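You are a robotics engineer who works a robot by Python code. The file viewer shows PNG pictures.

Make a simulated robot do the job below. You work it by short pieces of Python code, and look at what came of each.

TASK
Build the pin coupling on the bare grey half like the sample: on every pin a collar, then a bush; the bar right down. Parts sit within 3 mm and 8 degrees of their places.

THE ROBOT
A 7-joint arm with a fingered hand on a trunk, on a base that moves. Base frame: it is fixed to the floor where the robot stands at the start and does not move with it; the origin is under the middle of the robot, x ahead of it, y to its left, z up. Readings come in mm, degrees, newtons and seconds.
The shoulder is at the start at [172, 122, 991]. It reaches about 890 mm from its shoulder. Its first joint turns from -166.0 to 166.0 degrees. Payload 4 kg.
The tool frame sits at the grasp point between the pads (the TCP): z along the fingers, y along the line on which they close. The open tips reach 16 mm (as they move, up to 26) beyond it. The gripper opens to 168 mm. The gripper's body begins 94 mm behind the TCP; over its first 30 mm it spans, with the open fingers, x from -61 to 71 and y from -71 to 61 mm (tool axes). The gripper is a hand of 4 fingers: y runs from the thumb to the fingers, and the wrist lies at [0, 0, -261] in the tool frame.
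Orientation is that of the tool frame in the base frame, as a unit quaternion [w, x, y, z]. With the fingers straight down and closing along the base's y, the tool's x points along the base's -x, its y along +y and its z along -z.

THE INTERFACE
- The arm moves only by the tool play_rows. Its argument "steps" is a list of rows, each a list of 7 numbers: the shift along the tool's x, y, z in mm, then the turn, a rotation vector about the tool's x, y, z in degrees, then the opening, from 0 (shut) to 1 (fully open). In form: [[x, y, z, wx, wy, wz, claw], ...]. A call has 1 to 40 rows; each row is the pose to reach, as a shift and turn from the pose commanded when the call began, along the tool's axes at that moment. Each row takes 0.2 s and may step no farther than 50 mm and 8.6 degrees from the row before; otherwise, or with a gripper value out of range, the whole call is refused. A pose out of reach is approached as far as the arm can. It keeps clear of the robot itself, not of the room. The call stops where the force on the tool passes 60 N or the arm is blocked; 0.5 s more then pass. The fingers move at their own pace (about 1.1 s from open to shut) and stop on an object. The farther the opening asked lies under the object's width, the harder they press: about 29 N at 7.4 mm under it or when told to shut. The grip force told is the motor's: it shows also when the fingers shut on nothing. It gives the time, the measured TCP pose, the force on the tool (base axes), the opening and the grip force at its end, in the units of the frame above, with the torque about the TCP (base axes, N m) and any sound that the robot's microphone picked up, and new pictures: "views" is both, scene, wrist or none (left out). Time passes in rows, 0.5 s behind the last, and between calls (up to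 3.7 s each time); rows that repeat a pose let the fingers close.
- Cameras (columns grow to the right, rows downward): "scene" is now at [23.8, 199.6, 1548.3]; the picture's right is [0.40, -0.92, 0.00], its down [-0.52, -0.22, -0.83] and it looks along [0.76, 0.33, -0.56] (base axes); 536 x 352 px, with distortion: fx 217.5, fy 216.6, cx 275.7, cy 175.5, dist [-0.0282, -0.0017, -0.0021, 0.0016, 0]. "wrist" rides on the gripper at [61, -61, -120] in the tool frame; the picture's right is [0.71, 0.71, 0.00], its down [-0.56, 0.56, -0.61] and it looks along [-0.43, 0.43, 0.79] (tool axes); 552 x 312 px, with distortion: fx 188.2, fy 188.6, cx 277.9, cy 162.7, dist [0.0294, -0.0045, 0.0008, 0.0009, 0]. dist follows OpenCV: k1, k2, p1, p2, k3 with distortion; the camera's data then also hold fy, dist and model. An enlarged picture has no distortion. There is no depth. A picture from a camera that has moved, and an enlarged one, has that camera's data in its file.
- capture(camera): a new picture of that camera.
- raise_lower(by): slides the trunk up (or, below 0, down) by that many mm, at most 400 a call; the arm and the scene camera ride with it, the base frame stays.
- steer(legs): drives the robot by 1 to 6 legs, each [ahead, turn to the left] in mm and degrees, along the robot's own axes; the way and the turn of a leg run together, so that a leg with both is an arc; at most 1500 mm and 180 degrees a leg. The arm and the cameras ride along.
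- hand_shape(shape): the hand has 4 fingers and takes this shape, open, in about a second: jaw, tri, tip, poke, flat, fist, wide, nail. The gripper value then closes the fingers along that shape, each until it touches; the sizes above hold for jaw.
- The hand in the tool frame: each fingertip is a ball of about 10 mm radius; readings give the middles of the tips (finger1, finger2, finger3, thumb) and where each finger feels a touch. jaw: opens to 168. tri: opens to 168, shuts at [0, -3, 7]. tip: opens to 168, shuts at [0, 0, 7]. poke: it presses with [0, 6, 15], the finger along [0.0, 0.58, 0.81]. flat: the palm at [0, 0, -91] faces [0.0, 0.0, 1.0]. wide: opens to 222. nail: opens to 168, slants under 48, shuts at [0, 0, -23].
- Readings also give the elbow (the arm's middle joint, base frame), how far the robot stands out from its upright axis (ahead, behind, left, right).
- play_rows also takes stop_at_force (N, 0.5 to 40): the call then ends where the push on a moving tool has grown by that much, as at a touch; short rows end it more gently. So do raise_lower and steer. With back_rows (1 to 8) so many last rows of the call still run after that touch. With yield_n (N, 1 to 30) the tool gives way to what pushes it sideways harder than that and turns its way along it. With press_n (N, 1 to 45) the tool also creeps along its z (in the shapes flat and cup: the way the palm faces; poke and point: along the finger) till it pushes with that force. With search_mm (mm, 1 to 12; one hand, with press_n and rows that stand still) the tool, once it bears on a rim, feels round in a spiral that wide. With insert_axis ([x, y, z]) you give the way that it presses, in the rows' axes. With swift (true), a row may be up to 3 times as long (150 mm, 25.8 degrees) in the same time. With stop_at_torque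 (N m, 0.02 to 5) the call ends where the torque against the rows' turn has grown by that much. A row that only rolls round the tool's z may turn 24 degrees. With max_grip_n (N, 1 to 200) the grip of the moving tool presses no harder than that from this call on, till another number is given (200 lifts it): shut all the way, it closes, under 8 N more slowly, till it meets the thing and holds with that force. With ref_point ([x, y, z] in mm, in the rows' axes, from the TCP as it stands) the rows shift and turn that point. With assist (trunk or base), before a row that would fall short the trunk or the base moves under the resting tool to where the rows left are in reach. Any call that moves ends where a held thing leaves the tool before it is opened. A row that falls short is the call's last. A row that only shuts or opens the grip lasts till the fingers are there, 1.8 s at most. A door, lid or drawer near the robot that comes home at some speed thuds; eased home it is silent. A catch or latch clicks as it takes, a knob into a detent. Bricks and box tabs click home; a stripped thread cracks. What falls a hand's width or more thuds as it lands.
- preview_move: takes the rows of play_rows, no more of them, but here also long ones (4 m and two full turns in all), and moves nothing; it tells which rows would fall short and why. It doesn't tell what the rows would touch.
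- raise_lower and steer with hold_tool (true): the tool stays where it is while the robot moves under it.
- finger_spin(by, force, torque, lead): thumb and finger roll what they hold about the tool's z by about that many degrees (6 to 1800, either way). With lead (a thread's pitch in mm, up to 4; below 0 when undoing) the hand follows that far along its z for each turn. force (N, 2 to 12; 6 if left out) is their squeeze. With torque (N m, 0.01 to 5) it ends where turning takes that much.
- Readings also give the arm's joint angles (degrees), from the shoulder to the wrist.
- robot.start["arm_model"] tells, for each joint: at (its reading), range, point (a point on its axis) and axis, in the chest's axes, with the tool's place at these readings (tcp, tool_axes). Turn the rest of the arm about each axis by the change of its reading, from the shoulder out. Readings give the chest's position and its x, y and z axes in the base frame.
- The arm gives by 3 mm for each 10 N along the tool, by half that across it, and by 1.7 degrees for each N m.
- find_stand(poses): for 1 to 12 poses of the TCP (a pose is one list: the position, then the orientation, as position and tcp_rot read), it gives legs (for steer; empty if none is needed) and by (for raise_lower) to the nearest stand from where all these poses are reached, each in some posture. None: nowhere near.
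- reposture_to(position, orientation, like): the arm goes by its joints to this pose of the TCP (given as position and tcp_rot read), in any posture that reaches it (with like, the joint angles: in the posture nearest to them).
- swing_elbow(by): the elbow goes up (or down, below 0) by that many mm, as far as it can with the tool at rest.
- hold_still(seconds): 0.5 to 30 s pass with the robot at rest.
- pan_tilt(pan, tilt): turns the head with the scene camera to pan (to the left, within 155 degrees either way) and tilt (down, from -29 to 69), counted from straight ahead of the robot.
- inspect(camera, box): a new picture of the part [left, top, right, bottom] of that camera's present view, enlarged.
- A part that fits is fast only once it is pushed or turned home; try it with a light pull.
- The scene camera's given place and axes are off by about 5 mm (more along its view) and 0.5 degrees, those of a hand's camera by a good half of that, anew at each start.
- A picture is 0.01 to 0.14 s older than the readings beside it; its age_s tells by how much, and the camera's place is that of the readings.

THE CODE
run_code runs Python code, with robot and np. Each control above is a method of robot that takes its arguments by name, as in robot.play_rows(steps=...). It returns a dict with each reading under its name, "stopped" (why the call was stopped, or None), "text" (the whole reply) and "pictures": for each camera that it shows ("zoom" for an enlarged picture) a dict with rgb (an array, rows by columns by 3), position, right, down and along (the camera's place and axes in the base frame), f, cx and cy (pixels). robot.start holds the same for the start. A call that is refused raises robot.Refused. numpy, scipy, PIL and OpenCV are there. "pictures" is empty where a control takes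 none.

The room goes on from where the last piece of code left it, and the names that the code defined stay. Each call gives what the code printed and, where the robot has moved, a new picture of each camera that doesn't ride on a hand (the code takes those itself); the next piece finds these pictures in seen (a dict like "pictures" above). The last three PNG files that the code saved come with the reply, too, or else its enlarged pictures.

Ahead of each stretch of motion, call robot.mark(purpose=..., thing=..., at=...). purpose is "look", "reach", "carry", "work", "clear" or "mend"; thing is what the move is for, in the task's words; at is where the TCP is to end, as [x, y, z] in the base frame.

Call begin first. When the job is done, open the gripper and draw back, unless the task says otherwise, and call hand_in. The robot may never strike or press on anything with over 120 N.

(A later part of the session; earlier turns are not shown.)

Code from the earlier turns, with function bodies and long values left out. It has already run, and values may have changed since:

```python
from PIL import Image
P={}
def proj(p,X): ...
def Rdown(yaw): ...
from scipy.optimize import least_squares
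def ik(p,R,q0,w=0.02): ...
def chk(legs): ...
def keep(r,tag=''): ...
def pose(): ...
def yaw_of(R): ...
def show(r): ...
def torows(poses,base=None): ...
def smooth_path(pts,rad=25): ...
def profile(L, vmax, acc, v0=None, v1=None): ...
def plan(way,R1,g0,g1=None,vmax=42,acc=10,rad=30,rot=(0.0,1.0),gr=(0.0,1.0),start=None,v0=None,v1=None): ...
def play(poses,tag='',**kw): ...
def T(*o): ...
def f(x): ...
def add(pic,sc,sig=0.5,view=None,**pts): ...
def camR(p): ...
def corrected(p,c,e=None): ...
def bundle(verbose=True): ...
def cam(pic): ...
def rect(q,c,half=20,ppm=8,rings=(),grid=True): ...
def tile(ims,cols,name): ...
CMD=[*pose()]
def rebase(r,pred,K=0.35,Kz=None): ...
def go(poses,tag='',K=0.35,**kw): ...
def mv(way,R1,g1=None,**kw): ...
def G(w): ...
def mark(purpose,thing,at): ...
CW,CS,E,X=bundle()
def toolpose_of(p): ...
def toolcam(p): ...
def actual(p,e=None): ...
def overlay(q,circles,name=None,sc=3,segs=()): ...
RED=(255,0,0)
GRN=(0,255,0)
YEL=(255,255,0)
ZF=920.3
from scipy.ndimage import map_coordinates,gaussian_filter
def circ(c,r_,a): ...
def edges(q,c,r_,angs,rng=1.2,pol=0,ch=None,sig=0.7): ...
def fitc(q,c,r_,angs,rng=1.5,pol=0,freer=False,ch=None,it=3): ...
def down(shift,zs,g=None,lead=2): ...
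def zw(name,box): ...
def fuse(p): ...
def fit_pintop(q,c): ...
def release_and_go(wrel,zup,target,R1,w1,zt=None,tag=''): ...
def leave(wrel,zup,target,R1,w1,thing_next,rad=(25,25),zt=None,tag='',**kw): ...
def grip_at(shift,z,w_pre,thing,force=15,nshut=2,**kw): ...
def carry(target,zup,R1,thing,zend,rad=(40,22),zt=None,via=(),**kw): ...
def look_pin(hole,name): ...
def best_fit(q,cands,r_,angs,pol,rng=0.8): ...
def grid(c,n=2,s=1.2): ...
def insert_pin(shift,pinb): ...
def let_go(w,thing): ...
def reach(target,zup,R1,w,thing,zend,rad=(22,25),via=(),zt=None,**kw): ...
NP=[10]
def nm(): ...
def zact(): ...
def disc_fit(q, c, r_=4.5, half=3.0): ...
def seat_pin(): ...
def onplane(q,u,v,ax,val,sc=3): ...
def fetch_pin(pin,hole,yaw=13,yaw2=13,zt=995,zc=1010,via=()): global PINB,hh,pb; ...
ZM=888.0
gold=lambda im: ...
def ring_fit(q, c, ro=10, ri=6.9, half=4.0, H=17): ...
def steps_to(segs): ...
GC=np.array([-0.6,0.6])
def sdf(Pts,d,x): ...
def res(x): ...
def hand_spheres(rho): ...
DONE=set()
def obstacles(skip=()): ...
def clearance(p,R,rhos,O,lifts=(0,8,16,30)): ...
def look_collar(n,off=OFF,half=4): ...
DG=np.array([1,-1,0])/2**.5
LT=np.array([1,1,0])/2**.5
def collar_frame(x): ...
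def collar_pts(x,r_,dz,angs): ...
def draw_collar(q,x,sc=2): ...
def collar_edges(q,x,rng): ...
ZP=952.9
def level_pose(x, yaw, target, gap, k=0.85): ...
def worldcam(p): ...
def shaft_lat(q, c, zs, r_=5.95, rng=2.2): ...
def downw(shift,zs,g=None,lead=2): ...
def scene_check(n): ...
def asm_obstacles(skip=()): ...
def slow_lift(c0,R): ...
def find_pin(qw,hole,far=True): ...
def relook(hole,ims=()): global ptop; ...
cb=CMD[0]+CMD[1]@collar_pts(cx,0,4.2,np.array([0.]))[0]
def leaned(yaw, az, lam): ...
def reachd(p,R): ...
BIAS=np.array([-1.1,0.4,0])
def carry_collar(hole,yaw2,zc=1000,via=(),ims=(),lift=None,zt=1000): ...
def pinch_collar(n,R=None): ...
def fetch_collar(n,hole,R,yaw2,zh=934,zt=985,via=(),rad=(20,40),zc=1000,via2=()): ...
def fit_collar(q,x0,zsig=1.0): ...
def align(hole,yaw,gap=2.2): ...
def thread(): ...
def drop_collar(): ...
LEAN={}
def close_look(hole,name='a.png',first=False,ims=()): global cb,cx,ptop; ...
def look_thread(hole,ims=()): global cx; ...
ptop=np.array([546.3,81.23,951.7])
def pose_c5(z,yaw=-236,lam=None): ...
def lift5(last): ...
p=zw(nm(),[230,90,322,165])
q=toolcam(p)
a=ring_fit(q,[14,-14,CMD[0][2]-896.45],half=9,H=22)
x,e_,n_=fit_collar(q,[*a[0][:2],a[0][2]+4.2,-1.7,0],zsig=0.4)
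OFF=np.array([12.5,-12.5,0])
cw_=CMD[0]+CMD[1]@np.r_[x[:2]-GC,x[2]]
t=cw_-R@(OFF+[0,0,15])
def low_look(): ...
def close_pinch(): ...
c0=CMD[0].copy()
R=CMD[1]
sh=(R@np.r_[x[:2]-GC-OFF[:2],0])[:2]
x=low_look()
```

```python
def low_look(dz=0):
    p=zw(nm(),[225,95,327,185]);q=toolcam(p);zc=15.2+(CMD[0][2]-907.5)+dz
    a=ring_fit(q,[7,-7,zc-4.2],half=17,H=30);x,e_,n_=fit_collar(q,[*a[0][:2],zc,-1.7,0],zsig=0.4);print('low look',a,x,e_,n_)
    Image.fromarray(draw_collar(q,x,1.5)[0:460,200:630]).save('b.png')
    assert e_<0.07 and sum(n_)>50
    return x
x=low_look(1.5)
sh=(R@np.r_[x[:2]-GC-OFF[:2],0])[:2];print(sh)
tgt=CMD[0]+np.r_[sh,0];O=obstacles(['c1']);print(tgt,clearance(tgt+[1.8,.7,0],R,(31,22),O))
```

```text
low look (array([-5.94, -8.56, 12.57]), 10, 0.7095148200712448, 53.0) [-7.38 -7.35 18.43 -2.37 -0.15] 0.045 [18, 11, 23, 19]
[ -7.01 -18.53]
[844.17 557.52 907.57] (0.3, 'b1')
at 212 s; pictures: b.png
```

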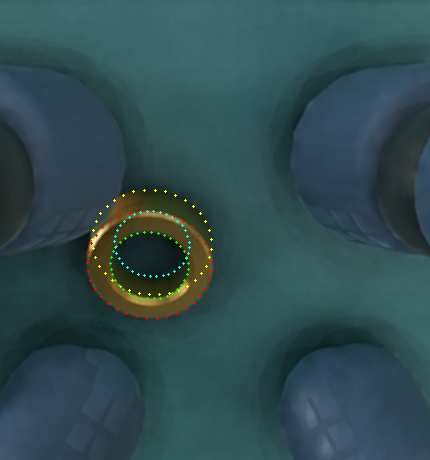

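```python
p=P['w%d'%NP[0]];fuse(p);fuse(p)
cw_=CMD[0]+CMD[1]@np.r_[x[:2]-GC,x[2]];X['c1'][:2]=cw_[:2];print(CMD[0],cw_)
O=obstacles(['c1']);res_=[]
for yaw in range(-150,1,4):
    R=Rdown(yaw);p_=np.r_[cw_[:2],907.3]-R@OFF;res_.append((yaw,clearance(p_,R,(31,22),O,lifts=(0,10))[0],round(np.hypot(*reachd(p_,R)))))
print(res_)
```

```text
[852.15 576.43 909.1 ] [841.76 575.32 890.66]
[(-150, -3.2, 515), (-146, -0.2, 516), (-142, 2.7, 517), (-138, 4.8, 518), (-134, 3.5, 519), (-130, 2.0, 520), (-126, 0.4, 521), (-122, -1.3, 522), (-118, -2.9, 524), (-114, -4.4, 525), (-110, -5.7, 526), (-106, -6.7, 527), (-102, -7.4, 528), (-98, -7.8, 530), (-94, -7.8, 531), (-90, -7.5, 532), (-86, -6.9, 533), (-82, -5.9, 534), (-78, -4.7, 535), (-74, -3.2, 536), (-70, -1.6, 537), (-66, 0.0, 538), (-62, 1.9, 539), (-58, 3.8, 540), (-54, 5.8, 541), (-50, 7.9, 541), (-46, 10.0, 542), (-42, 12.1, 542), (-38, 14.2, 543), (-34, 16.2, 543), (-30, 18.2, 544), (-26, 20.1, 544), (-22, 18.9, 544), (-18, 16.9, 544), (-14, 14.9, 544), (-10, 12.8, 544), (-6, 10.7, 544), (-2, 8.6, 543)]
at 212 s; pictures: none, as the robot has not moved
```

```python
R=Rdown(-138);t=np.r_[cw_[:2],907.8]-R@OFF;c0=CMD[0].copy()
mark('mend','collar',t)
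ps=mv([np.r_[c0[:2],920],np.r_[t[:2],920],t],R,G(42),rad=8,vmax=8,acc=4,v1=2,rot=(.15,.8))
r=go(ps+[ps[-1]],'recentre')
x=low_look();err=x[:2]-GC-OFF[:2];print('err along/lateral',err@DG[:2],err@LT[:2])
```

```text
t 213.9 pos [838.5, 556.6, 907.8] yaw -137.7 tilt [-0.02, -0.26] F [-0.6, 0.4, 0.8] M [0.0, -0.01, 0.01] w 43.3 gf 0.0 stop None
   meas-cmd [-2.34 -1.07  0.  ] [-0.26  0.02  0.35] tips [[30.3, -0.3, 6.3], [0.1, 30.1, 7.4], [-30.3, -0.1, 6.2], [-0.1, -31.7, 5.9]]
low look (array([ 14.94, -12.19,  11.3 ]), 10, 0.6951069397368232, 43.0) [ 14.26 -11.51  15.96  -1.48  -0.19] 0.026 [23, 11, 23, 19]
err along/lateral 1.3991974320263776 1.9442715182136927
at 214 s; pictures: scene, b.png
```

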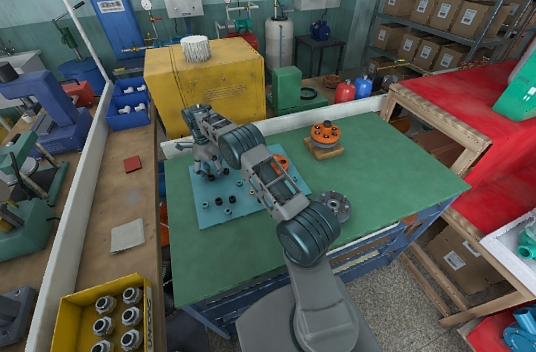

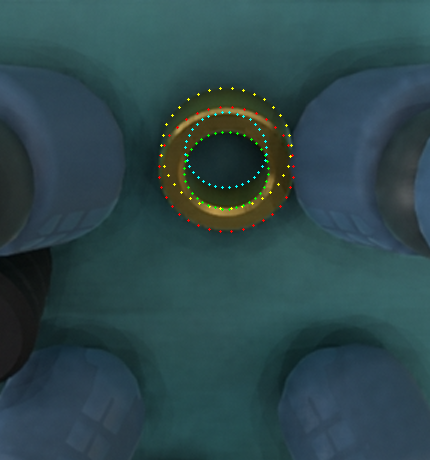

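```python
def trim(x,tol=(0.8,1.5),n=3):
    for i in range(n+1):
        err=x[:2]-GC-OFF[:2];al,la=err@DG[:2],err@LT[:2];print('err along %.2f lateral %.2f'%(al,la))
        if abs(al)<tol[0] and abs(la)<tol[1]: return x
        assert i<n
        z=CMD[0][2];go(downw(0.8*(CMD[1]@np.r_[err,0])[:2],[0,0],lead=1),'trim',K=0.0);CMD[0][2]=z
        x=low_look()
x=trim(x)
CMD[0][2]=907.5
x,tc,im=close_pinch()
```

```text
err along 1.40 lateral 1.94
t 214.5 pos [839.7, 558.4, 907.9] yaw -137.7 tilt [-0.02, -0.26] F [-0.6, 0.9, 1.0] M [0.03, -0.05, 0.02] w 43.2 gf 0.1 stop None
   meas-cmd [-1.93  0.07  0.1 ] [-0.17  0.02  0.23] tips [[30.3, -0.3, 6.3], [0.1, 30.1, 7.4], [-30.3, -0.1, 6.2], [-0.1, -31.7, 5.9]]
low look (array([ 12.56, -11.94,  11.3 ]), 10, 0.7060386317402545, 44.0) [ 11.91 -11.32  15.85  -1.65   0.07] 0.03 [23, 11, 23, 19]
err along -0.40 lateral 0.42
t 216.4 pos [840.8, 558.6, 910.1] yaw -137.7 tilt [0.19, -0.17] F [-0.5, 0.9, 4.1] M [0.07, 0.01, -0.01] w 22.0 gf 11.5 stop None
   meas-cmd [-0.83  0.27  2.6 ] [-0.08 -0.2   0.23] tips [[16.0, 0.0, 6.5], [-0.4, 10.5, 1.6], [-10.4, -0.2, 2.4], [-0.4, -19.2, 5.8]]
[[17.1, -5.2, 14.7], None, None, [4.9, -19.2, 14.1]]
[ 7.88 -9.65 18.21 -1.91  0.11] 0.025 [23, 10, 20, 12]
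at 216 s; pictures: scene, b.png, a.png
```

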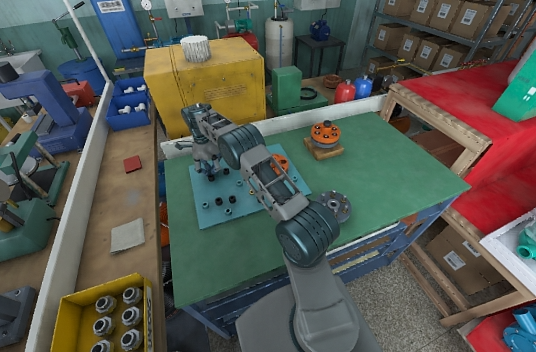

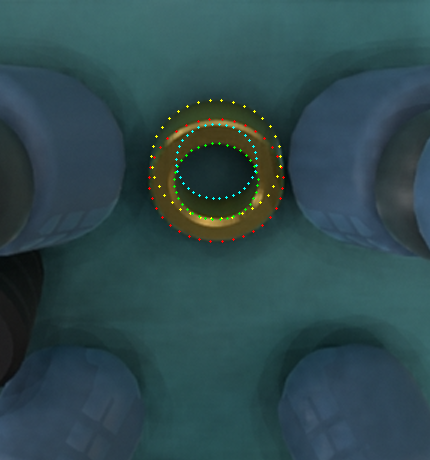

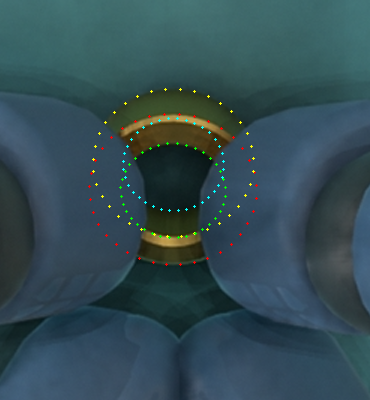

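```python
XC=np.array([7.6,-9.6,21.0,4.5,-2.0])
carry_collar('h1',-40,zc=1004,via=[np.array([765,480,1006.])],ims=[im]);DONE.add('c1')
```

```text
clear at pin (12.1, 'h2')
t 222.1 pos [620.6, 147.0, 986.9] yaw -40.3 tilt [5.29, -1.2] F [0.1, 0.4, -0.5] M [-0.01, 0.0, -0.02] w 21.3 gf 7.2 stop None
   meas-cmd [ 0.79 -1.55  1.81] [-0.29  0.07 -0.19] tips [[16.0, 0.0, 6.5], [0.3, 11.3, 2.8], [-10.7, 0.3, 3.7], [-0.4, -19.2, 5.8]]
[[17.5, -5.8, 16.1], None, None, [4.9, -19.1, 16.4]] [74.2, -68.2, -1.5, 124.5, 2.8, 51.8, -45.0]
[ 6.58 -8.52 23.19 10.04 -0.45] 0.054 [23, 10, 20, 14]
axis in world [-6.31 -1.96]
base (array([609.98, 145.98, 920.3 ]), 7.1, 0.025967348431270944, 35) lat -0.40000000000000013 [-0.4 -0.2] far edge -0.30000000000000004 23.6
lean [-0.32  0.59] shift [-2.01  2.23 -6.33]
at 222 s; pictures: scene, a.png
```

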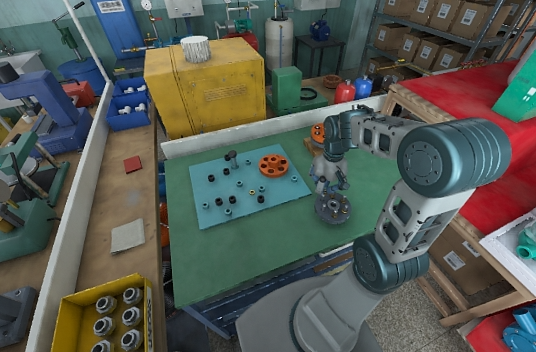

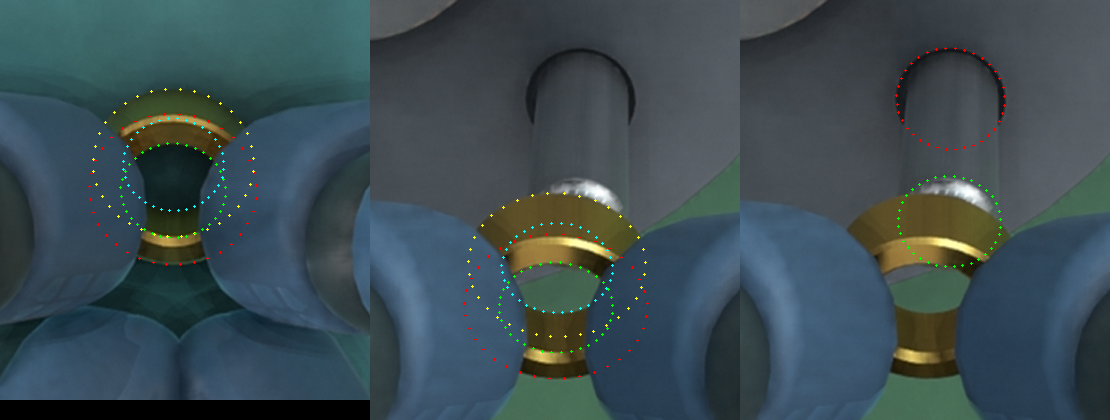

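```python
def finish_collar(hole,yaw):
    align(hole,yaw,gap=2.5)
    for i in range(2):
        sh=(ptop-cb)[:2];gap=cb[2]-ZP
        if np.linalg.norm(sh)<1.2: break
        go(downw(0.9*sh,[max(0,gap-1.5)*.5,max(0,gap-1.5)],lead=1),'align');close_look(hole)
    if thread()>6.5: drop_collar();return True
LEAN['h1']=np.array([-0.1,0.55])
finish_collar('h1',-40)
```

```text
t 222.9 pos [615.1, 149.9, 984.1] yaw -40.7 tilt [10.5, 1.14] F [0.1, 0.2, -0.1] M [0.02, -0.03, 0.0] w 21.3 gf 6.9 stop None
   meas-cmd [-0.62  1.43 -0.26] [ 0.3  -0.03 -0.15] tips [[16.0, 0.0, 6.5], [0.3, 11.3, 2.8], [-10.7, 0.3, 3.7], [-0.4, -19.2, 5.8]]
[[16.8, -5.3, 16.0], None, None, [5.5, -18.9, 15.9]]
[ 6.61 -8.59 23.07 10.28 -0.52] 0.061 [23, 10, 20, 14]
axis in world [-1.41  0.13]
base (array([609.32, 144.94, 920.3 ]), 7.1, 0.030840461030936663, 35) lat -0.30000000000000004 [ 2.   -0.35] far edge 0.30000000000000004 30.4
lean [-0.1   0.55] shift [-0.02 -2.28 -3.18]
t 223.8 pos [615.2, 147.4, 984.7] yaw -40.7 tilt [10.4, 1.18] F [-0.4, 0.6, -0.1] M [-0.04, 0.02, -0.02] w 21.3 gf 6.6 stop None
   meas-cmd [-0.19 -0.16  1.44] [ 0.17  0.08 -0.1 ] tips [[16.0, 0.0, 6.5], [0.3, 11.3, 2.8], [-10.7, 0.3, 3.7], [-0.4, -19.2, 5.8]]
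[ 6.6  -8.6  23.08 10.2  -0.49] 0.057 [23, 10, 20, 14]
axis in world [-1.34  0.16]
base (array([609.55, 145.36, 920.3 ]), 7.1, 0.03401437189313869, 35) lat -0.3500000000000001 [-0.25 -0.4 ] far edge 0.5 34.9
lean [-0.1   0.55] shift [ 0.94  0.3  -3.3 ]
t 225.7 pos [615.6, 147.3, 970.5] yaw -40.7 tilt [10.4, 1.18] F [0.4, -0.1, -0.1] M [-0.01, -0.01, 0.01] w 21.4 gf 7.2 stop None
   meas-cmd [-0.02 -0.43 -0.96] [ 0.11  0.06 -0.04] tips [[16.0, 0.0, 6.5], [0.3, 11.3, 2.8], [-10.7, 0.3, 3.7], [-0.4, -19.2, 5.8]]
[[16.5, -4.5, 16.2], None, None, [5.9, -19.6, 16.2]]
pin is in by 11.14849191493522
t 226.8 pos [615.5, 147.2, 970.7] yaw -40.7 tilt [10.4, 1.18] F [-0.5, 0.2, -0.2] M [-0.01, 0.01, 0.04] w 42.1 gf 0.1 stop None
   meas-cmd [-0.27 -0.45  0.09] [ 0.07  0.03 -0.01] tips [[29.2, 0.1, 7.1], [0.2, 30.0, 6.3], [-29.8, -0.4, 6.3], [-0.5, -30.3, 7.5]]
at 227 s; pictures: scene, a.png, b.png, c.png
```

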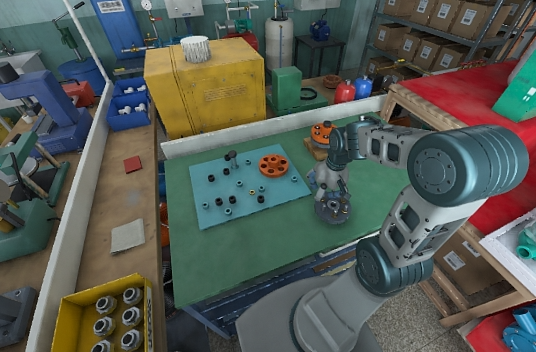

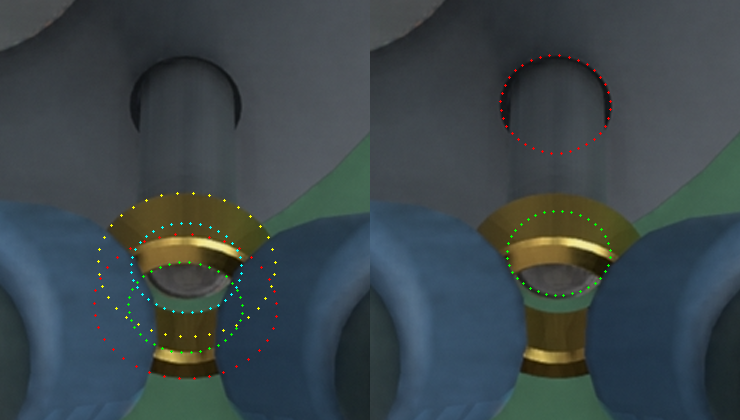

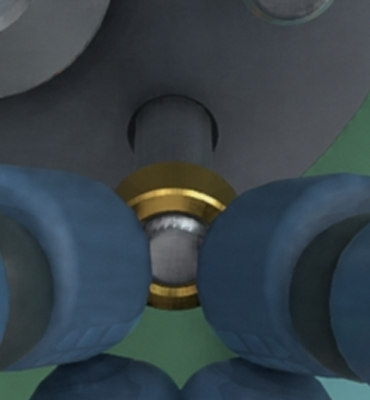

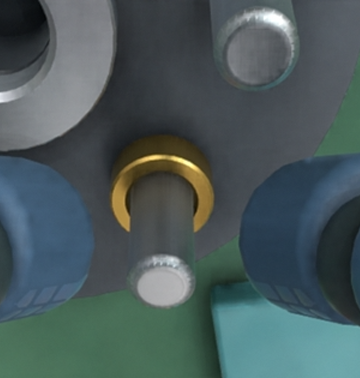

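```python
OFF=np.array([12.8,-12.8,0]);n='c3';R=Rdown(88)
print(clearance(np.r_[X[n][:2],907.3]-R@OFF,R,(30.5,22),obstacles([n])))
assert scene_check(n)
t=np.r_[X[n][:2],0]-R@(OFF+[0,0,14]);t[2]=934
r=reach(t,995,R,42,'collar',907,zt=985,rad=(20,40));print(r['joint angles'])
q,a=look_collar(n,half=5);x,e_,n_=fit_collar(q,[*a[0][:2],a[0][2]+4.2,-1.7,0],zsig=0.3);print(x,e_,n_)
assert e_<0.07 and sum(n_)>60
cw_=CMD[0]+CMD[1]@np.r_[x[:2]-GC,x[2]];t=cw_-R@(OFF+[0,0,15]);t[2]=907.7;print('shift',t-CMD[0])
ps=mv([np.r_[t[:2],t[2]+0.6*(CMD[0][2]-t[2])],t],R,None,vmax=7,acc=3,rad=5,v0=8,v1=2,rot=(0,.5))
r=go(ps,'down collar',K=0.2)
x=trim(low_look(),tol=(0.7,1.5))
CMD[0][2]=907.5
x,tc,im=close_pinch()
```

```text
(5.6, 'b5')
scene c3 [0.06 0.19 0.  ] (0.7340610982623665, 104.0)
t 232.0 pos [688.5, 412.3, 934.3] yaw 88.2 tilt [-0.0, -0.16] F [0.2, -0.7, -0.1] M [-0.01, -0.02, 0.02] w 42.2 gf 0.1 stop None
   meas-cmd [-2.85  0.85  0.3 ] [-0.16  0.    0.22] tips [[29.2, 0.1, 7.1], [-0.1, 31.1, 5.8], [-29.8, -0.4, 6.3], [-0.5, -30.3, 7.5]]
[49.5, -73.3, 27.2, 96.3, 0.3, 56.6, -141.4]
collar pred [ 13.17 -14.39  37.69] (array([ 12.24, -14.33,  37.69]), 10, 0.7636090946524733, 86.0)
[ 11.72 -13.75  42.58  -1.64   0.66] 0.037 [23, 11, 23, 19]
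shift [  1.6    0.37 -26.39]
t 233.2 pos [692.0, 411.2, 907.6] yaw 88.2 tilt [0.16, -0.0] F [0.1, -0.1, 1.3] M [-0.04, 0.0, -0.01] w 42.2 gf 0.1 stop None
   meas-cmd [ 0.66 -1.1  -0.1 ] [-0.   -0.16  0.22] tips [[29.2, 0.1, 7.1], [-0.1, 31.1, 5.8], [-29.8, -0.4, 6.3], [-0.5, -30.3, 7.5]]
low look (array([ 11.69, -11.06,  11.18]), 10, 0.7562158128663505, 74.0) [ 10.81 -10.15  16.87  -2.26   0.15] 0.038 [23, 11, 23, 19]
err along -2.43 lateral 0.46
t 233.7 pos [691.6, 412.2, 908.0] yaw 88.2 tilt [0.16, -0.0] F [0.3, 0.1, 3.2] M [-0.08, 0.0, 0.0] w 42.2 gf 0.0 stop None
   meas-cmd [ 1.73 -1.05  0.32] [-0.   -0.13  0.17] tips [[29.2, 0.1, 7.1], [-0.1, 31.1, 5.8], [-29.8, -0.4, 6.3], [-0.5, -30.3, 7.5]]
low look (array([ 12.81, -11.81,  11.18]), 10, 0.750503778548537, 70.0) [ 12.32 -11.25  15.81  -2.31   0.63] 0.051 [23, 11, 23, 19]
err along -0.59 lateral 0.75
t 235.3 pos [691.9, 413.6, 910.1] yaw 88.2 tilt [0.4, -0.25] F [0.9, 0.7, 5.1] M [-0.03, -0.03, 0.05] w 23.0 gf 5.4 stop None
   meas-cmd [2.03 0.35 2.6 ] [-0.25 -0.37  0.17] tips [[19.9, -0.2, 6.2], [0.3, 14.1, 3.0], [-13.0, -0.3, 3.1], [0.0, -19.2, 4.8]]
[[15.4, -3.6, 11.1], None, None, [4.2, -16.8, 12.7]]
[ 8.87 -9.71 18.64 -1.36 -0.49] 0.05 [23, 11, 22, 13]
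at 235 s; pictures: scene, b.png, a.png
```

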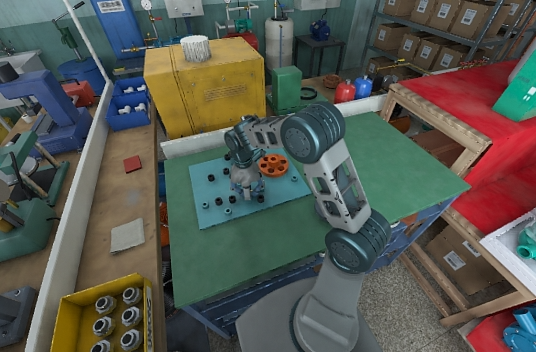

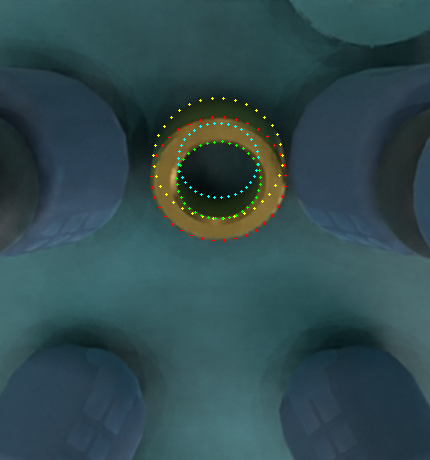

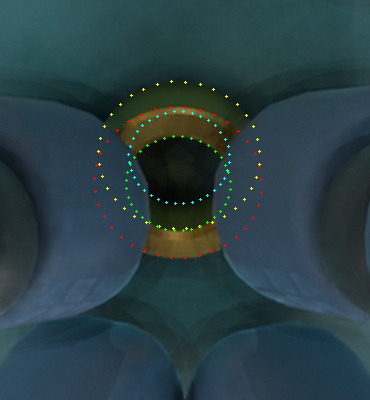

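```python
t,R=CMD[0].copy(),CMD[1]
r=go([(t,R,G(16))]*2,'pinch',max_grip_n=11,K=0.0);print(r.get('touch'));CMD[0][2]=t[2]
p=zw(nm(),[230,100,322,170]);q=toolcam(p);x,e_,n_=fit_collar(q,[8,-9,18.5,-1.7,0]);print(x,e_,n_)
im=draw_collar(q,x,1.5)[30:430,230:600];tc=r.get('touch')
assert tc[0][2]>13.3 and tc[3][2]>13.3 and r['gripper_force']>8
XC=np.array([7.6,-9.0,22.3,8,0])
carry_collar('h6',20,ims=[im]);DONE.add('c3')
```

```text
t 235.8 pos [691.8, 413.6, 910.1] yaw 88.2 tilt [0.4, -0.25] F [0.6, -0.8, 4.8] M [-0.04, -0.03, 0.0] w 23.0 gf 4.9 stop None
   meas-cmd [1.93 0.35 2.6 ] [-0.25 -0.37  0.17] tips [[19.9, -0.2, 6.2], [0.3, 14.1, 3.0], [-13.0, -0.3, 3.1], [0.0, -19.2, 4.8]]
[[15.8, -3.3, 11.4], None, None, [3.7, -17.1, 12.6]]
[ 8.87 -9.78 18.56 -1.42 -0.08] 0.046 [23, 11, 22, 13]
Traceback (most recent call last):
  File "code103", line 6, in <module>
    assert tc[0][2]>13.3 and tc[3][2]>13.3 and r['gripper_force']>8
           ^^^^^^^^^^^^^^^^^^^^^^^^^^^^^^^^^^^^^^^^^^^^^^^^^^^^^^^^
AssertionError
at 236 s; pictures: scene, 354_zoom.png
```

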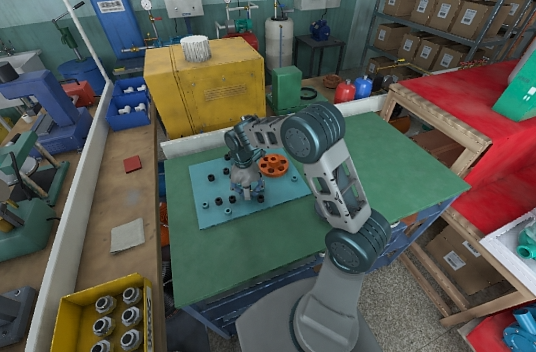

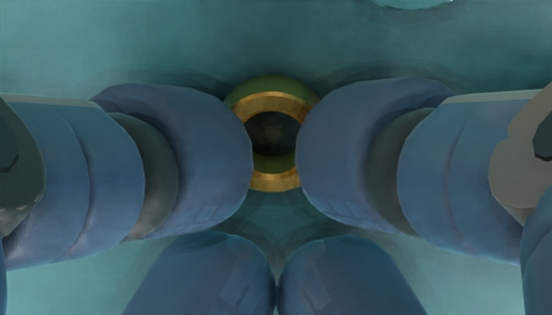

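```python
mark('carry','collar',CMD[0]+[0,0,12])
r=go(down([0,0],[-1,-2,-3,-4,-5,-7,-9.5,-12]),'lift collar',max_grip_n=9);print(r.get('touch'))
p=zw(nm(),[230,100,322,170]);fuse(p);q=toolcam(p);x,e_,n_=fit_collar(q,[8,-9,21,3,0]);print(x,e_,n_)
im=draw_collar(q,x,1.5)[30:430,230:600];Image.fromarray(im).save('a.png')
```

```text
t 237.8 pos [690.1, 415.1, 918.5] yaw 88.2 tilt [0.08, -0.08] F [0.2, 0.3, 0.0] M [0.01, -0.02, 0.01] w 21.5 gf 8.6 stop None
   meas-cmd [ 0.23  1.85 -1.  ] [-0.08 -0.05  0.17] tips [[18.3, 0.1, 6.4], [-0.5, 11.4, 1.9], [-10.1, 0.6, 3.0], [-0.1, -17.8, 4.9]]
[[17.7, -5.8, 16.0], None, None, [5.0, -18.0, 16.0]]
[ 7.75 -8.99 21.97  4.23 -0.18] 0.048 [23, 9, 21, 13]
at 238 s; pictures: scene, a.png
```

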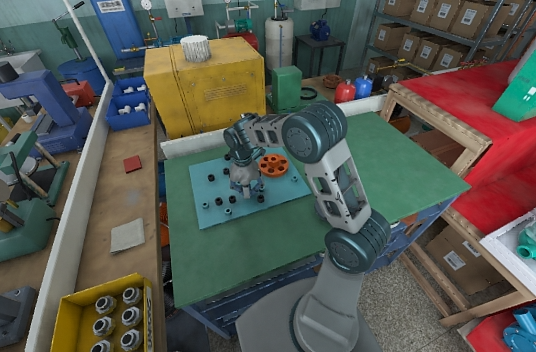

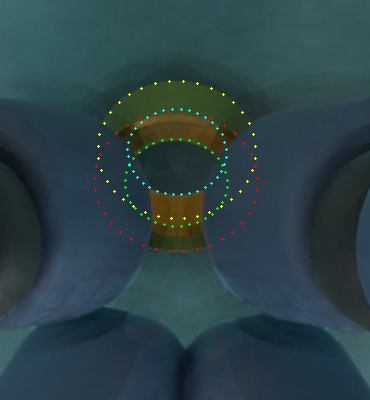

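```python
XC=np.array([7.5,-8.8,22.3,6.0,-0.2])
t,R2=level_pose(XC,20,X['h6']+Rdown(20)@BIAS,6);c0=CMD[0].copy();mark('carry','collar',t-[0,0,17])
ps=mv([np.r_[c0[:2],1000],np.r_[t[:2],1000],t],R2,None,rad=[45,12],acc=6,vmax=34,v0=6,v1=3,rot=(.15,.9))
r=go(ps,'carry collar',max_grip_n=8);print(r.get('touch'));assert r['stopped'] is None
DONE.add('c3');look_thread('h6')
```

```text
t 241.4 pos [570.9, 163.2, 987.4] yaw 19.7 tilt [2.57, 5.91] F [-0.4, -0.5, -0.5] M [0.0, 0.0, -0.02] w 22.1 gf 8.3 stop None
   meas-cmd [ 0.86 -2.59  0.83] [-0.07  0.05 -0.15] tips [[18.3, 0.1, 6.4], [-0.5, 11.4, 1.9], [-11.5, 0.5, 3.0], [-0.1, -17.8, 4.9]]
[[17.6, -4.6, 15.3], None, None, [5.1, -19.2, 15.7]]
[ 7.94 -9.2  21.57  7.51 -0.11] 0.047 [23, 9, 22, 13]
axis in world [-1.05 -2.45]
base (array([566.19, 158.59, 920.3 ]), 7.1, 0.0332142337257926, 35) lat 0.0 [0.   0.05] far edge -0.10000000000000009 46.8
lean [-0.04 -0.09] shift [-1.22  3.45 -8.42]
at 241 s; pictures: scene, a.png
```

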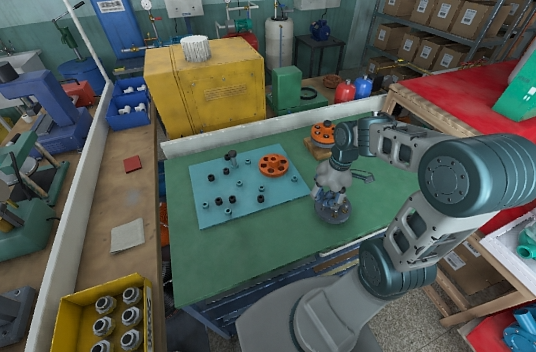

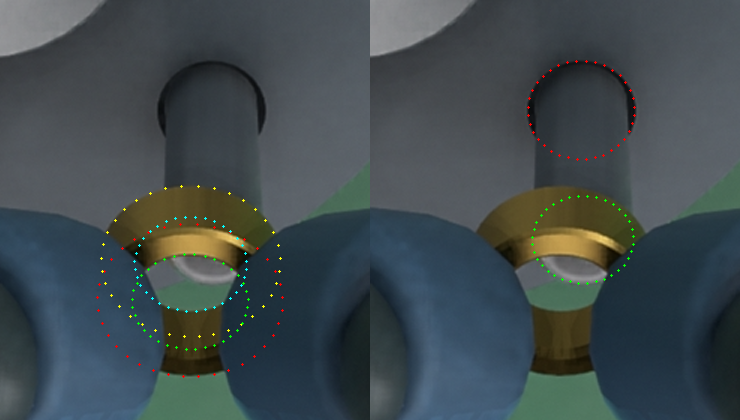

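```python
finish_collar('h6',20)
ZB=910.6
for n in ('b5','b4','b3','b1','b2','b6'):
    skip={'b3':['b4'],'b2':['b1'],'b6':['b1','b2']}.get(n,[]);O=obstacles([n]+skip)
    print(n,' '.join('%d:%.0f'%(y,clearance(np.r_[X[n][:2],ZB],Rdown(y),(28,20),O,lifts=(0,15,40))[0]) for y in range(-60,31,8)))
```

```text
t 242.4 pos [568.5, 167.7, 982.5] yaw 19.8 tilt [3.31, 7.55] F [0.3, -0.4, 0.1] M [0.0, -0.03, 0.03] w 22.1 gf 7.7 stop None
   meas-cmd [-0.68  0.89 -0.19] [-0.05 -0.06  0.09] tips [[18.3, 0.1, 6.4], [-0.5, 11.4, 1.9], [-11.5, 0.5, 3.0], [-0.1, -17.8, 4.9]]
[[18.2, -4.3, 16.1], None, None, [4.6, -19.3, 16.0]]
[ 7.9  -9.15 21.72  7.55 -0.03] 0.051 [23, 9, 20, 13]
axis in world [-0.27 -0.98]
base (array([566.51, 158.12, 920.3 ]), 7.1, 0.028388337510751666, 35) lat 0.1499999999999999 [0.35 0.05] far edge -0.7999999999999999 36.4
lean [-0.04 -0.09] shift [ 0.9  -0.91 -2.9 ]
t 242.8 pos [569.5, 166.6, 981.3] yaw 19.8 tilt [3.31, 7.55] F [-0.7, 0.6, 0.1] M [0.02, 0.02, -0.03] w 22.1 gf 7.9 stop None
   meas-cmd [ 0.13  0.21 -0.53] [ 0.01 -0.02  0.06] tips [[18.3, 0.1, 6.4], [-0.5, 11.4, 1.9], [-11.5, 0.5, 3.0], [-0.1, -17.8, 4.9]]
[ 7.89 -9.16 21.72  7.48  0.05] 0.052 [23, 9, 20, 13]
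axis in world [-0.14 -0.93]
base (array([566.61, 157.46, 920.3 ]), 7.1, 0.028981149517227855, 35) lat 0.10000000000000009 [0.15 0.05] far edge -0.8999999999999999 39.9
lean [-0.04 -0.09] shift [-0.18 -0.77 -2.44]
t 244.7 pos [568.4, 166.3, 970.2] yaw 19.8 tilt [3.31, 7.55] F [-1.0, -0.5, -0.4] M [-0.02, 0.01, 0.0] w 22.1 gf 7.8 stop None
   meas-cmd [-1.12  0.66  0.17] [-0.    0.01  0.06] tips [[18.3, 0.1, 6.4], [-0.5, 11.4, 1.9], [-11.5, 0.5, 3.0], [-0.1, -17.8, 4.9]]
[[18.3, -4.6, 15.7], None, None, [4.9, -18.5, 16.8]]
pin is in by 10.06356928719697
t 245.7 pos [568.3, 165.8, 970.2] yaw 19.8 tilt [3.31, 7.55] F [0.3, -0.2, 0.3] M [0.04, -0.04, -0.03] w 42.6 gf 0.1 stop None
   meas-cmd [-0.43 -0.09 -0.06] [ 0.01 -0.02  0.05] tips [[30.7, 0.1, 7.2], [-0.8, 29.9, 7.3], [-30.1, -0.2, 6.2], [0.1, -31.0, 6.2]]
b5 -60:12 -52:13 -44:9 -36:6 -28:2 -20:0 -12:-1 -4:-0 4:1 12:4 20:7 28:11
b4 -60:2 -52:7 -44:6 -36:3 -28:1 -20:0 -12:-3 -4:-6 4:-6 12:-5 20:-2 28:1
b3 -60:0 -52:4 -44:6 -36:8 -28:8 -20:4 -12:1 -4:-2 4:-3 12:-4 20:-3 28:-0
b1 -60:8 -52:10 -44:13 -36:17 -28:21 -20:26 -12:21 -4:17 4:13 12:10 20:8 28:8
b2 -60:-16 -52:-22 -44:-22 -36:-21 -28:-15 -20:-8 -12:-1 -4:5 4:5 12:-1 20:-8 28:-15
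b6 -60:-23 -52:-22 -44:-16 -36:-8 -28:-0 -20:8 -12:12 -4:5 4:-3 12:-11 20:-19 28:-22
at 246 s; pictures: scene, a.png, b.png, c.png
```

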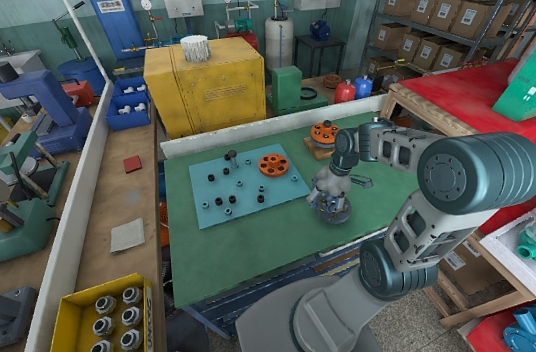

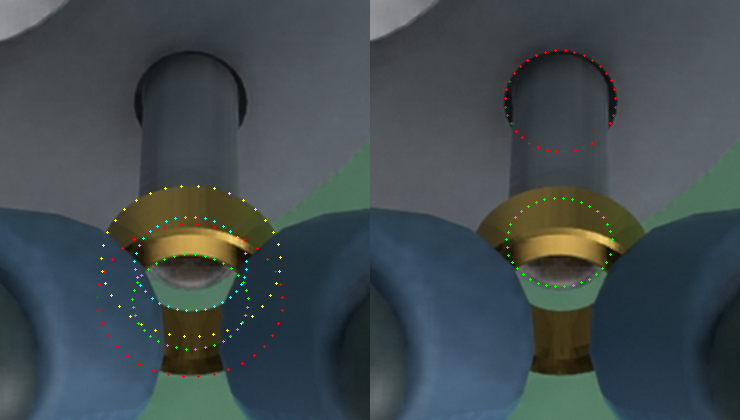

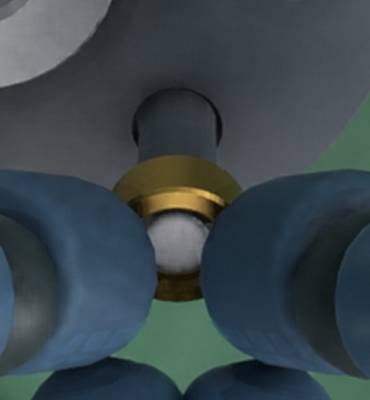

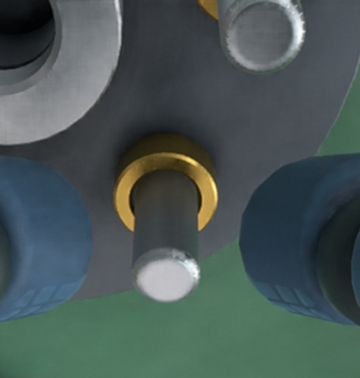

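```python
def fetch_bush(n,R,zt=985,zh=942,via=(),rad=(20,35)):
    assert scene_check(n)
    t=np.r_[X[n][:2],0]+R@BIAS;t[2]=zh
    r=reach(t,998,R,38,'bush',ZB,zt=zt,rad=rad,via=via)
    p=zw(nm(),[230,105,322,175]);fuse(p);qw=worldcam(p)
    d=qw['position'][:2]-X[n][:2];az=np.degrees(np.arctan2(d[1],d[0]))
    a=best_fit(qw,grid(X[n]-[0,0,0.7],2),12,az+180+np.arange(-60,61,4),1,rng=0.9)
    b_=best_fit(qw,grid(np.r_[a[0][:2],ZM+0.7],1),12,az+np.arange(-40,41,4),1,rng=0.9)
    print('bush top',a,'bottom',b_,a[0]-X[n])
    im0=overlay(qw,[(a[0],12,RED),(b_[0],12,YEL)],sc=1.5)[30:450,230:600];Image.fromarray(im0).save('a.png')
    assert a[2]<0.12 and np.linalg.norm((a[0]-X[n])[:2])<3.5
    t=a[0]-R@np.r_[GC,0]-R@np.array([0,0,-0.5]);t[2]=ZB;sh=t[:2]-CMD[0][:2];t[:2]=CMD[0][:2]+0.85*sh;print('shift',sh)
    mark('reach','bush',t)
    ps=mv([np.r_[t[:2],t[2]+0.6*(CMD[0][2]-t[2])],t],R,G(35),vmax=11,acc=5,rad=6,v1=3)
    r=go(ps+[(t,R,0.0)]*3,'grip bush',max_grip_n=10);print(r.get('touch'))
    p=zw(nm(),[230,108,322,180]);fuse(p)
    tc=r.get('touch');assert tc and tc[1] and tc[3]
    return im0,p
im0,p=fetch_bush('b5',Rdown(32))
q=toolcam(p);zt_=CMD[0][2]-910.2;print(zt_)
im=overlay(q,[([*GC,zt_+0.7],12,RED),([*GC,zt_+0.7],6.3,GRN),([*GC,zt_+21.5],12,YEL)],sc=1.5)[0:470,230:600]
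tile([im0,im],2,'a.png')
```

```text
scene b5 28.310356652949245
t 248.4 pos [661.2, 370.7, 942.4] yaw 31.9 tilt [-0.17, 0.19] F [-0.3, -0.9, 0.0] M [-0.01, -0.01, 0.02] w 37.9 gf 0.1 stop None
   meas-cmd [-0.79  1.92  0.4 ] [ 0.19  0.17 -0.09] tips [[27.5, 0.6, 6.9], [-0.4, 28.3, 6.7], [-29.0, 0.4, 5.7], [-0.5, -28.2, 7.2]]
bush top (array([661.16, 369.31, 909.53]), 12, 0.07589549674641546, 30) bottom (array([661.06, 368.72, 888.7 ]), 12, 0.04713782347223017, 21) [-0.11  1.45 -0.7 ]
shift [-0.84 -1.75]
t 250.8 pos [662.2, 367.9, 912.1] yaw 31.9 tilt [-0.17, 0.19] F [-0.6, 0.3, 0.5] M [0.01, 0.02, -0.03] w 21.1 gf 10.4 stop None
   meas-cmd [ 1.11 -0.84  1.5 ] [ 0.19  0.17 -0.09] tips [[18.5, 0.0, 6.3], [0.5, 20.3, 6.8], [-20.0, 0.0, 6.3], [-0.2, -19.3, 6.2]]
[[12.0, 0.9, 6.6], [-1.5, 13.1, 5.9], [-12.5, -0.6, 5.9], [1.5, -12.2, 5.9]]
0.9438494107939732
at 251 s; pictures: scene, a.png
```

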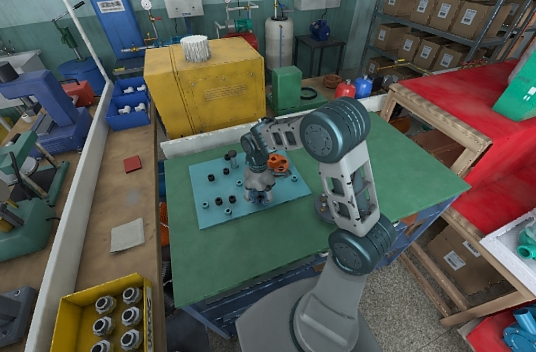

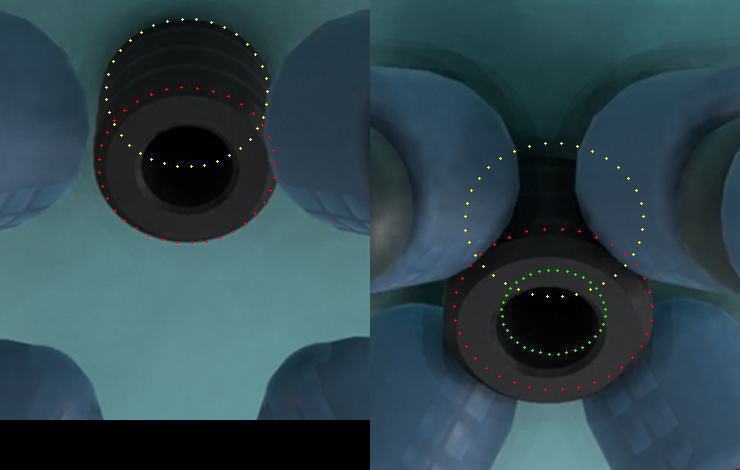

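```python
gam=lambda im:np.sqrt(im.sum(2)/3+2)*16
ph=P['w%d'%(NP[0]-1)];qh=toolcam(ph);zh=942.3-910.2
c=np.array([-0.6,-1.5,zh])
bo=best_fit(qh,grid(c+[0,0,0.8],2),6.3,np.arange(0,360,6),1)
print('bore',fitc(qh,bo[0],6.3,np.arange(0,360,6),rng=0.6,pol=1,freer=True,ch=gam))
print('face',fitc(qh,np.r_[bo[0][:2],zh],11.4,np.arange(-130,41,6),rng=0.6,pol=-1,freer=True,ch=gam),fitc(qh,np.r_[bo[0][:2],zh],11.4,np.arange(0,360,6),rng=0.5,pol=-1,freer=True,ch=gam))
for nm_,dz,an in (('outline far',1.0,np.arange(75,196,5)),('bottom',21.2,np.arange(-85,-4,5))):
    e=edges(qh,np.r_[bo[0][:2],zh+dz],12.4,an,1.2,1);print(nm_,np.median(np.hypot(*(e[:,:2]-bo[0][:2]).T)))
def fit_bush(q,c0):
    c0=np.array(c0,float)
    bo=best_fit(q,grid(c0+[0,0,0.8],2),RB,np.arange(0,360,8),1);x=np.r_[bo[0][:2],c0[2]]
    for it in range(3):
        ee=[(edges(q,x+[0,0,0.8],RB,np.arange(0,360,6),0.5,1,gam),RB,0.8),(edges(q,x,RF,np.arange(0,360,6),0.45,-1,gam),RF,0.0)]
        o=q['position']
        def f(y):
            out=[]
            for e,r_,dz in ee:
                d=e[:,:3]-o;pp=o+d*((y[2]+dz-o[2])/d[:,2])[:,None];out.append((np.hypot(*(pp[:,:2]-y[:2]).T)-r_)/0.08)
            return np.r_[np.concatenate(out),(y[2]-c0[2])/0.25]
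        s=least_squares(f,x,loss='cauchy');x=s.x
    e=edges(q,x+[0,0,21.2],12.4,np.arange(-57,-32,2),1.5,1,gam)
    dn=float(np.median(np.hypot(*(e[:,:2]-x[:2]).T))-12.4) if len(e)>3 else np.nan
    return x,round(float(np.median(abs(s.fun)))*0.08,3),dn
```

```text
bore (array([ 1.04, -0.53, 32.9 ]), np.float64(6.247931638479589), 0.022170065952176188, 60)
face (array([ 0.92,  0.02, 32.1 ]), np.float64(11.554448144491523), 0.07125820366507003, 28) (array([ 1.03, -0.58, 32.1 ]), np.float64(11.034059270139947), 0.036185679970423656, 44)
outline far 12.3
bottom 12.6
at 251 s; pictures: none, as the robot has not moved
```

```python
RB,RF=6.25,11.03
print(fit_bush(toolcam(P['w%d'%NP[0]]),[-1.5,1.5,0.5]))
ZC=928.7;ims=[];LE={}
for k in range(36,NP[0]+1):
    p=P['w%d'%k];q=corrected(p,CW)
    for hn in ('h1','h2','h3','h4','h5','h6'):
        c=np.r_[X[hn][:2],ZC];v_=c-q['position']
        if np.linalg.norm(v_)>215 or v_@q['along']<100: continue
        u=proj(q,[c,np.r_[c[:2],ZP]]);H_,W_=p['rgb'].shape[:2]
        if not((u[:,0]>W_/2-60)&(u[:,0]<W_/2+60)&(u[:,1]>40)&(u[:,1]<H_-30)).all(): continue
        try: x_,e_,n_=None,None,None;a=ring_fit(q,c,half=4)
        except Exception: continue
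        if a[2]<0.38 or a[3]<40: continue
        d=q['position'][:2]-c[:2];az=np.degrees(np.arctan2(d[1],d[0]));yel=lambda im:im[...,0]*.5+im[...,1]*.5-1.2*im[...,2]
        o=fitc(q,np.r_[a[0][:2],ZF+0.5],10,az+np.arange(-70,71,5),rng=1.2,pol=-1,ch=yel)
        tp=best_fit(q,grid(np.r_[o[0][:2],ZP-1.2],1),5.95,az+180+np.arange(-100,101,6),0)
        print(k,hn,round(a[2],2),'collar',o[0][:2],round(o[2],2),'top-collar',tp[0][:2]-o[0][:2],round(tp[2],2))
        LE[hn]=tp[0][:2]-o[0][:2]
        im=overlay(q,[(o[0],10,RED),(tp[0],5.95,GRN)],sc=1.5);cu=(u.mean(0)*1.5).astype(int);ims.append(im[max(0,cu[1]-160):cu[1]+140,cu[0]-110:cu[0]+110])
tile(ims,len(ims),'a.png')
```

```text
(array([-2.58,  1.53,  0.39]), 0.038, 0.25)
40 h5 0.57 collar [537.02 121.76] 0.03 top-collar [ 0.63 -0.04] 0.07
53 h3 0.62 collar [588.17  72.59] 0.03 top-collar [-0.39 -0.55] 0.09
61 h4 0.56 collar [546.38  81.08] 0.02 top-collar [-0.38 -0.5 ] 0.19
69 h2 0.56 collar [620.52 102.54] 0.03 top-collar [-0.13 -0.11] 0.13
85 h1 0.57 collar [610.16 145.85] 0.03 top-collar [-0.33  0.43] 0.14
96 h6 0.51 collar [565.75 157.61] 0.03 top-collar [-0.17 -0.4 ] 0.13
at 251 s; pictures: a.png
```

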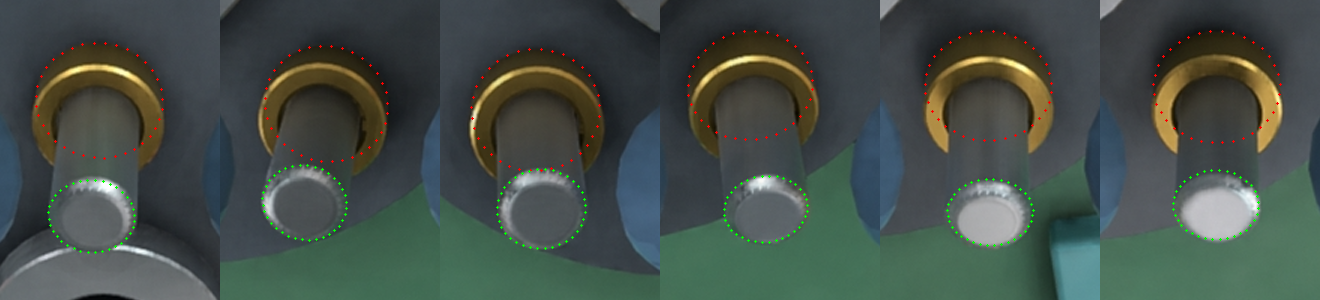

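```python
def fit_bush(q,c0,zs=1.0):
    c0=np.array(c0,float)
    bo=best_fit(q,grid(c0+[0,0,0.8],2),RB,np.arange(0,360,8),1);x=np.r_[bo[0][:2],c0[2]];o=q['position']
    for it in range(3):
        ee=[(edges(q,x+[0,0,0.8],RB,np.arange(0,360,6),0.5,1,gam),RB,0.8),(edges(q,x,RF,np.arange(0,360,6),0.45,-1,gam),RF,0.0)]
        def f(y):
            out=[]
            for e,r_,dz in ee:
                d=e[:,:3]-o;pp=o+d*((y[2]+dz-o[2])/d[:,2])[:,None];out.append((np.hypot(*(pp[:,:2]-y[:2]).T)-r_)/0.3)
            return np.r_[np.concatenate(out),(y[2]-c0[2])/zs]
        s=least_squares(f,x,loss='soft_l1',f_scale=0.4);x=s.x
    e=edges(q,x+[0,0,21.2],12.4,np.arange(-57,-32,2),1.5,1,gam)
    dn=float(np.median(np.hypot(*(e[:,:2]-x[:2]).T))-12.6) if len(e)>3 else np.nan
    return x,round(float(np.median(abs(s.fun)))*0.3,3),dn
yel=lambda im:im[...,0]*.5+im[...,1]*.5-1.2*im[...,2]
def look_bush(hole,ims=(),ax=np.array([0,0,1.])):
    global bx,bb,ptop
    p=zw(nm(),[232,88,320,180]);fuse(p);q=toolcam(p);qw=worldcam(p)
    bx,e_,dn=fit_bush(q,bx,zs=0.6);print('bush',bx,e_,'near edge',dn)
    bt=bx+22.2*ax+(DG*np.clip(dn-22.2*ax@DG,-1,1)*0.5 if np.isfinite(dn) else 0)
    bb=CMD[0]+CMD[1]@bt
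    c=np.r_[X[hole][:2],ZF+0.5];d=qw['position'][:2]-c[:2];az=np.degrees(np.arctan2(d[1],d[0]))
    best=None
    for g_ in grid(c,2,1.4):
        o=fitc(qw,g_,10,az+np.arange(-60,61,5),rng=0.9,pol=-1,ch=yel)
        if o[3]<10: continue
        e=edges(qw,o[0],10,az+np.arange(-60,61,5),0.3,-1,yel)
        # the outermost yellow edge: grey beyond it
        m=proj(qw,circ(o[0],11.0,az+np.arange(-50,51,10)));out=np.median(map_coordinates(yel(np.asarray(qw['rgb']).astype(float)),[m[:,1],m[:,0]],order=1))
        sc=(len(e) if len(e) else 0)-100*o[2]-(50 if out>0 else 0)
        if best is None or sc>best[0]: best=(sc,o)
    o=best[1];ptop=np.r_[o[0][:2]+LE[hole],ZP];print('collar',o,'shift',ptop-bb)
    im=overlay(q,[(bx+[0,0,.8],RB,GRN),(bx,RF,RED),(bt-[0,0,1],12.5,YEL)],sc=1.5)[:,230:600]
    tile([*ims,im,overlay(qw,[(o[0],10,RED),(ptop,5.95,GRN)],sc=1.5)[:,230:600]],len(ims)+2,'a.png')
    return o
def carry_bush(hole,R2,ims=(),zc=1000,via=(),lift=None,ax=np.array([0,0,1.])):
    global bx
    bx,e_,dn=fit_bush(toolcam(P['w%d'%NP[0]]),[-1.3,1,CMD[0][2]-910.5],zs=0.8);print('bush in hand',bx,e_,dn)
    t=np.r_[X[hole][:2],ZP+4.5]+R2@BIAS-R2@(bx+22.2*ax)
    print('clear',clearance(t-[0,0,28.5],R2,(19.5,26),asm_obstacles([hole]),lifts=(0,10)))
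    r=carry(t,zc,R2,'bush',t[2]-28.5,rad=(40,15),via=via);print(r.get('touch'));assert r['stopped'] is None
    return look_bush(hole,ims,ax)
carry_bush('h3',Rdown(16.4));DONE.add('b5')
```

```text
bush in hand [-2.61  1.55  0.43] 0.035 0.05000000000000071
clear (3.1, 'boss')
t 254.2 pos [590.8, 69.0, 980.4] yaw 16.8 tilt [0.28, -0.31] F [0.4, -0.7, -1.1] M [0.04, 0.03, 0.04] w 21.1 gf 10.2 stop None
   meas-cmd [ 1.01 -1.67  0.37] [-0.31 -0.28  0.4 ] tips [[18.5, 0.0, 6.3], [0.5, 20.3, 6.8], [-20.0, 0.0, 6.3], [-0.2, -19.3, 6.2]]
[[11.5, 1.4, 6.2], [-1.1, 12.9, 5.4], [-12.8, -1.6, 5.7], [0.0, -12.4, 5.5]]
bush [-2.72  1.55  0.42] 0.042 near edge -0.07499999999999929
collar (array([591.18,  73.1 , 920.8 ]), 10, 0.02070586691247911, 25) shift [-1.59  0.48 -4.28]
at 254 s; pictures: scene, a.png
```

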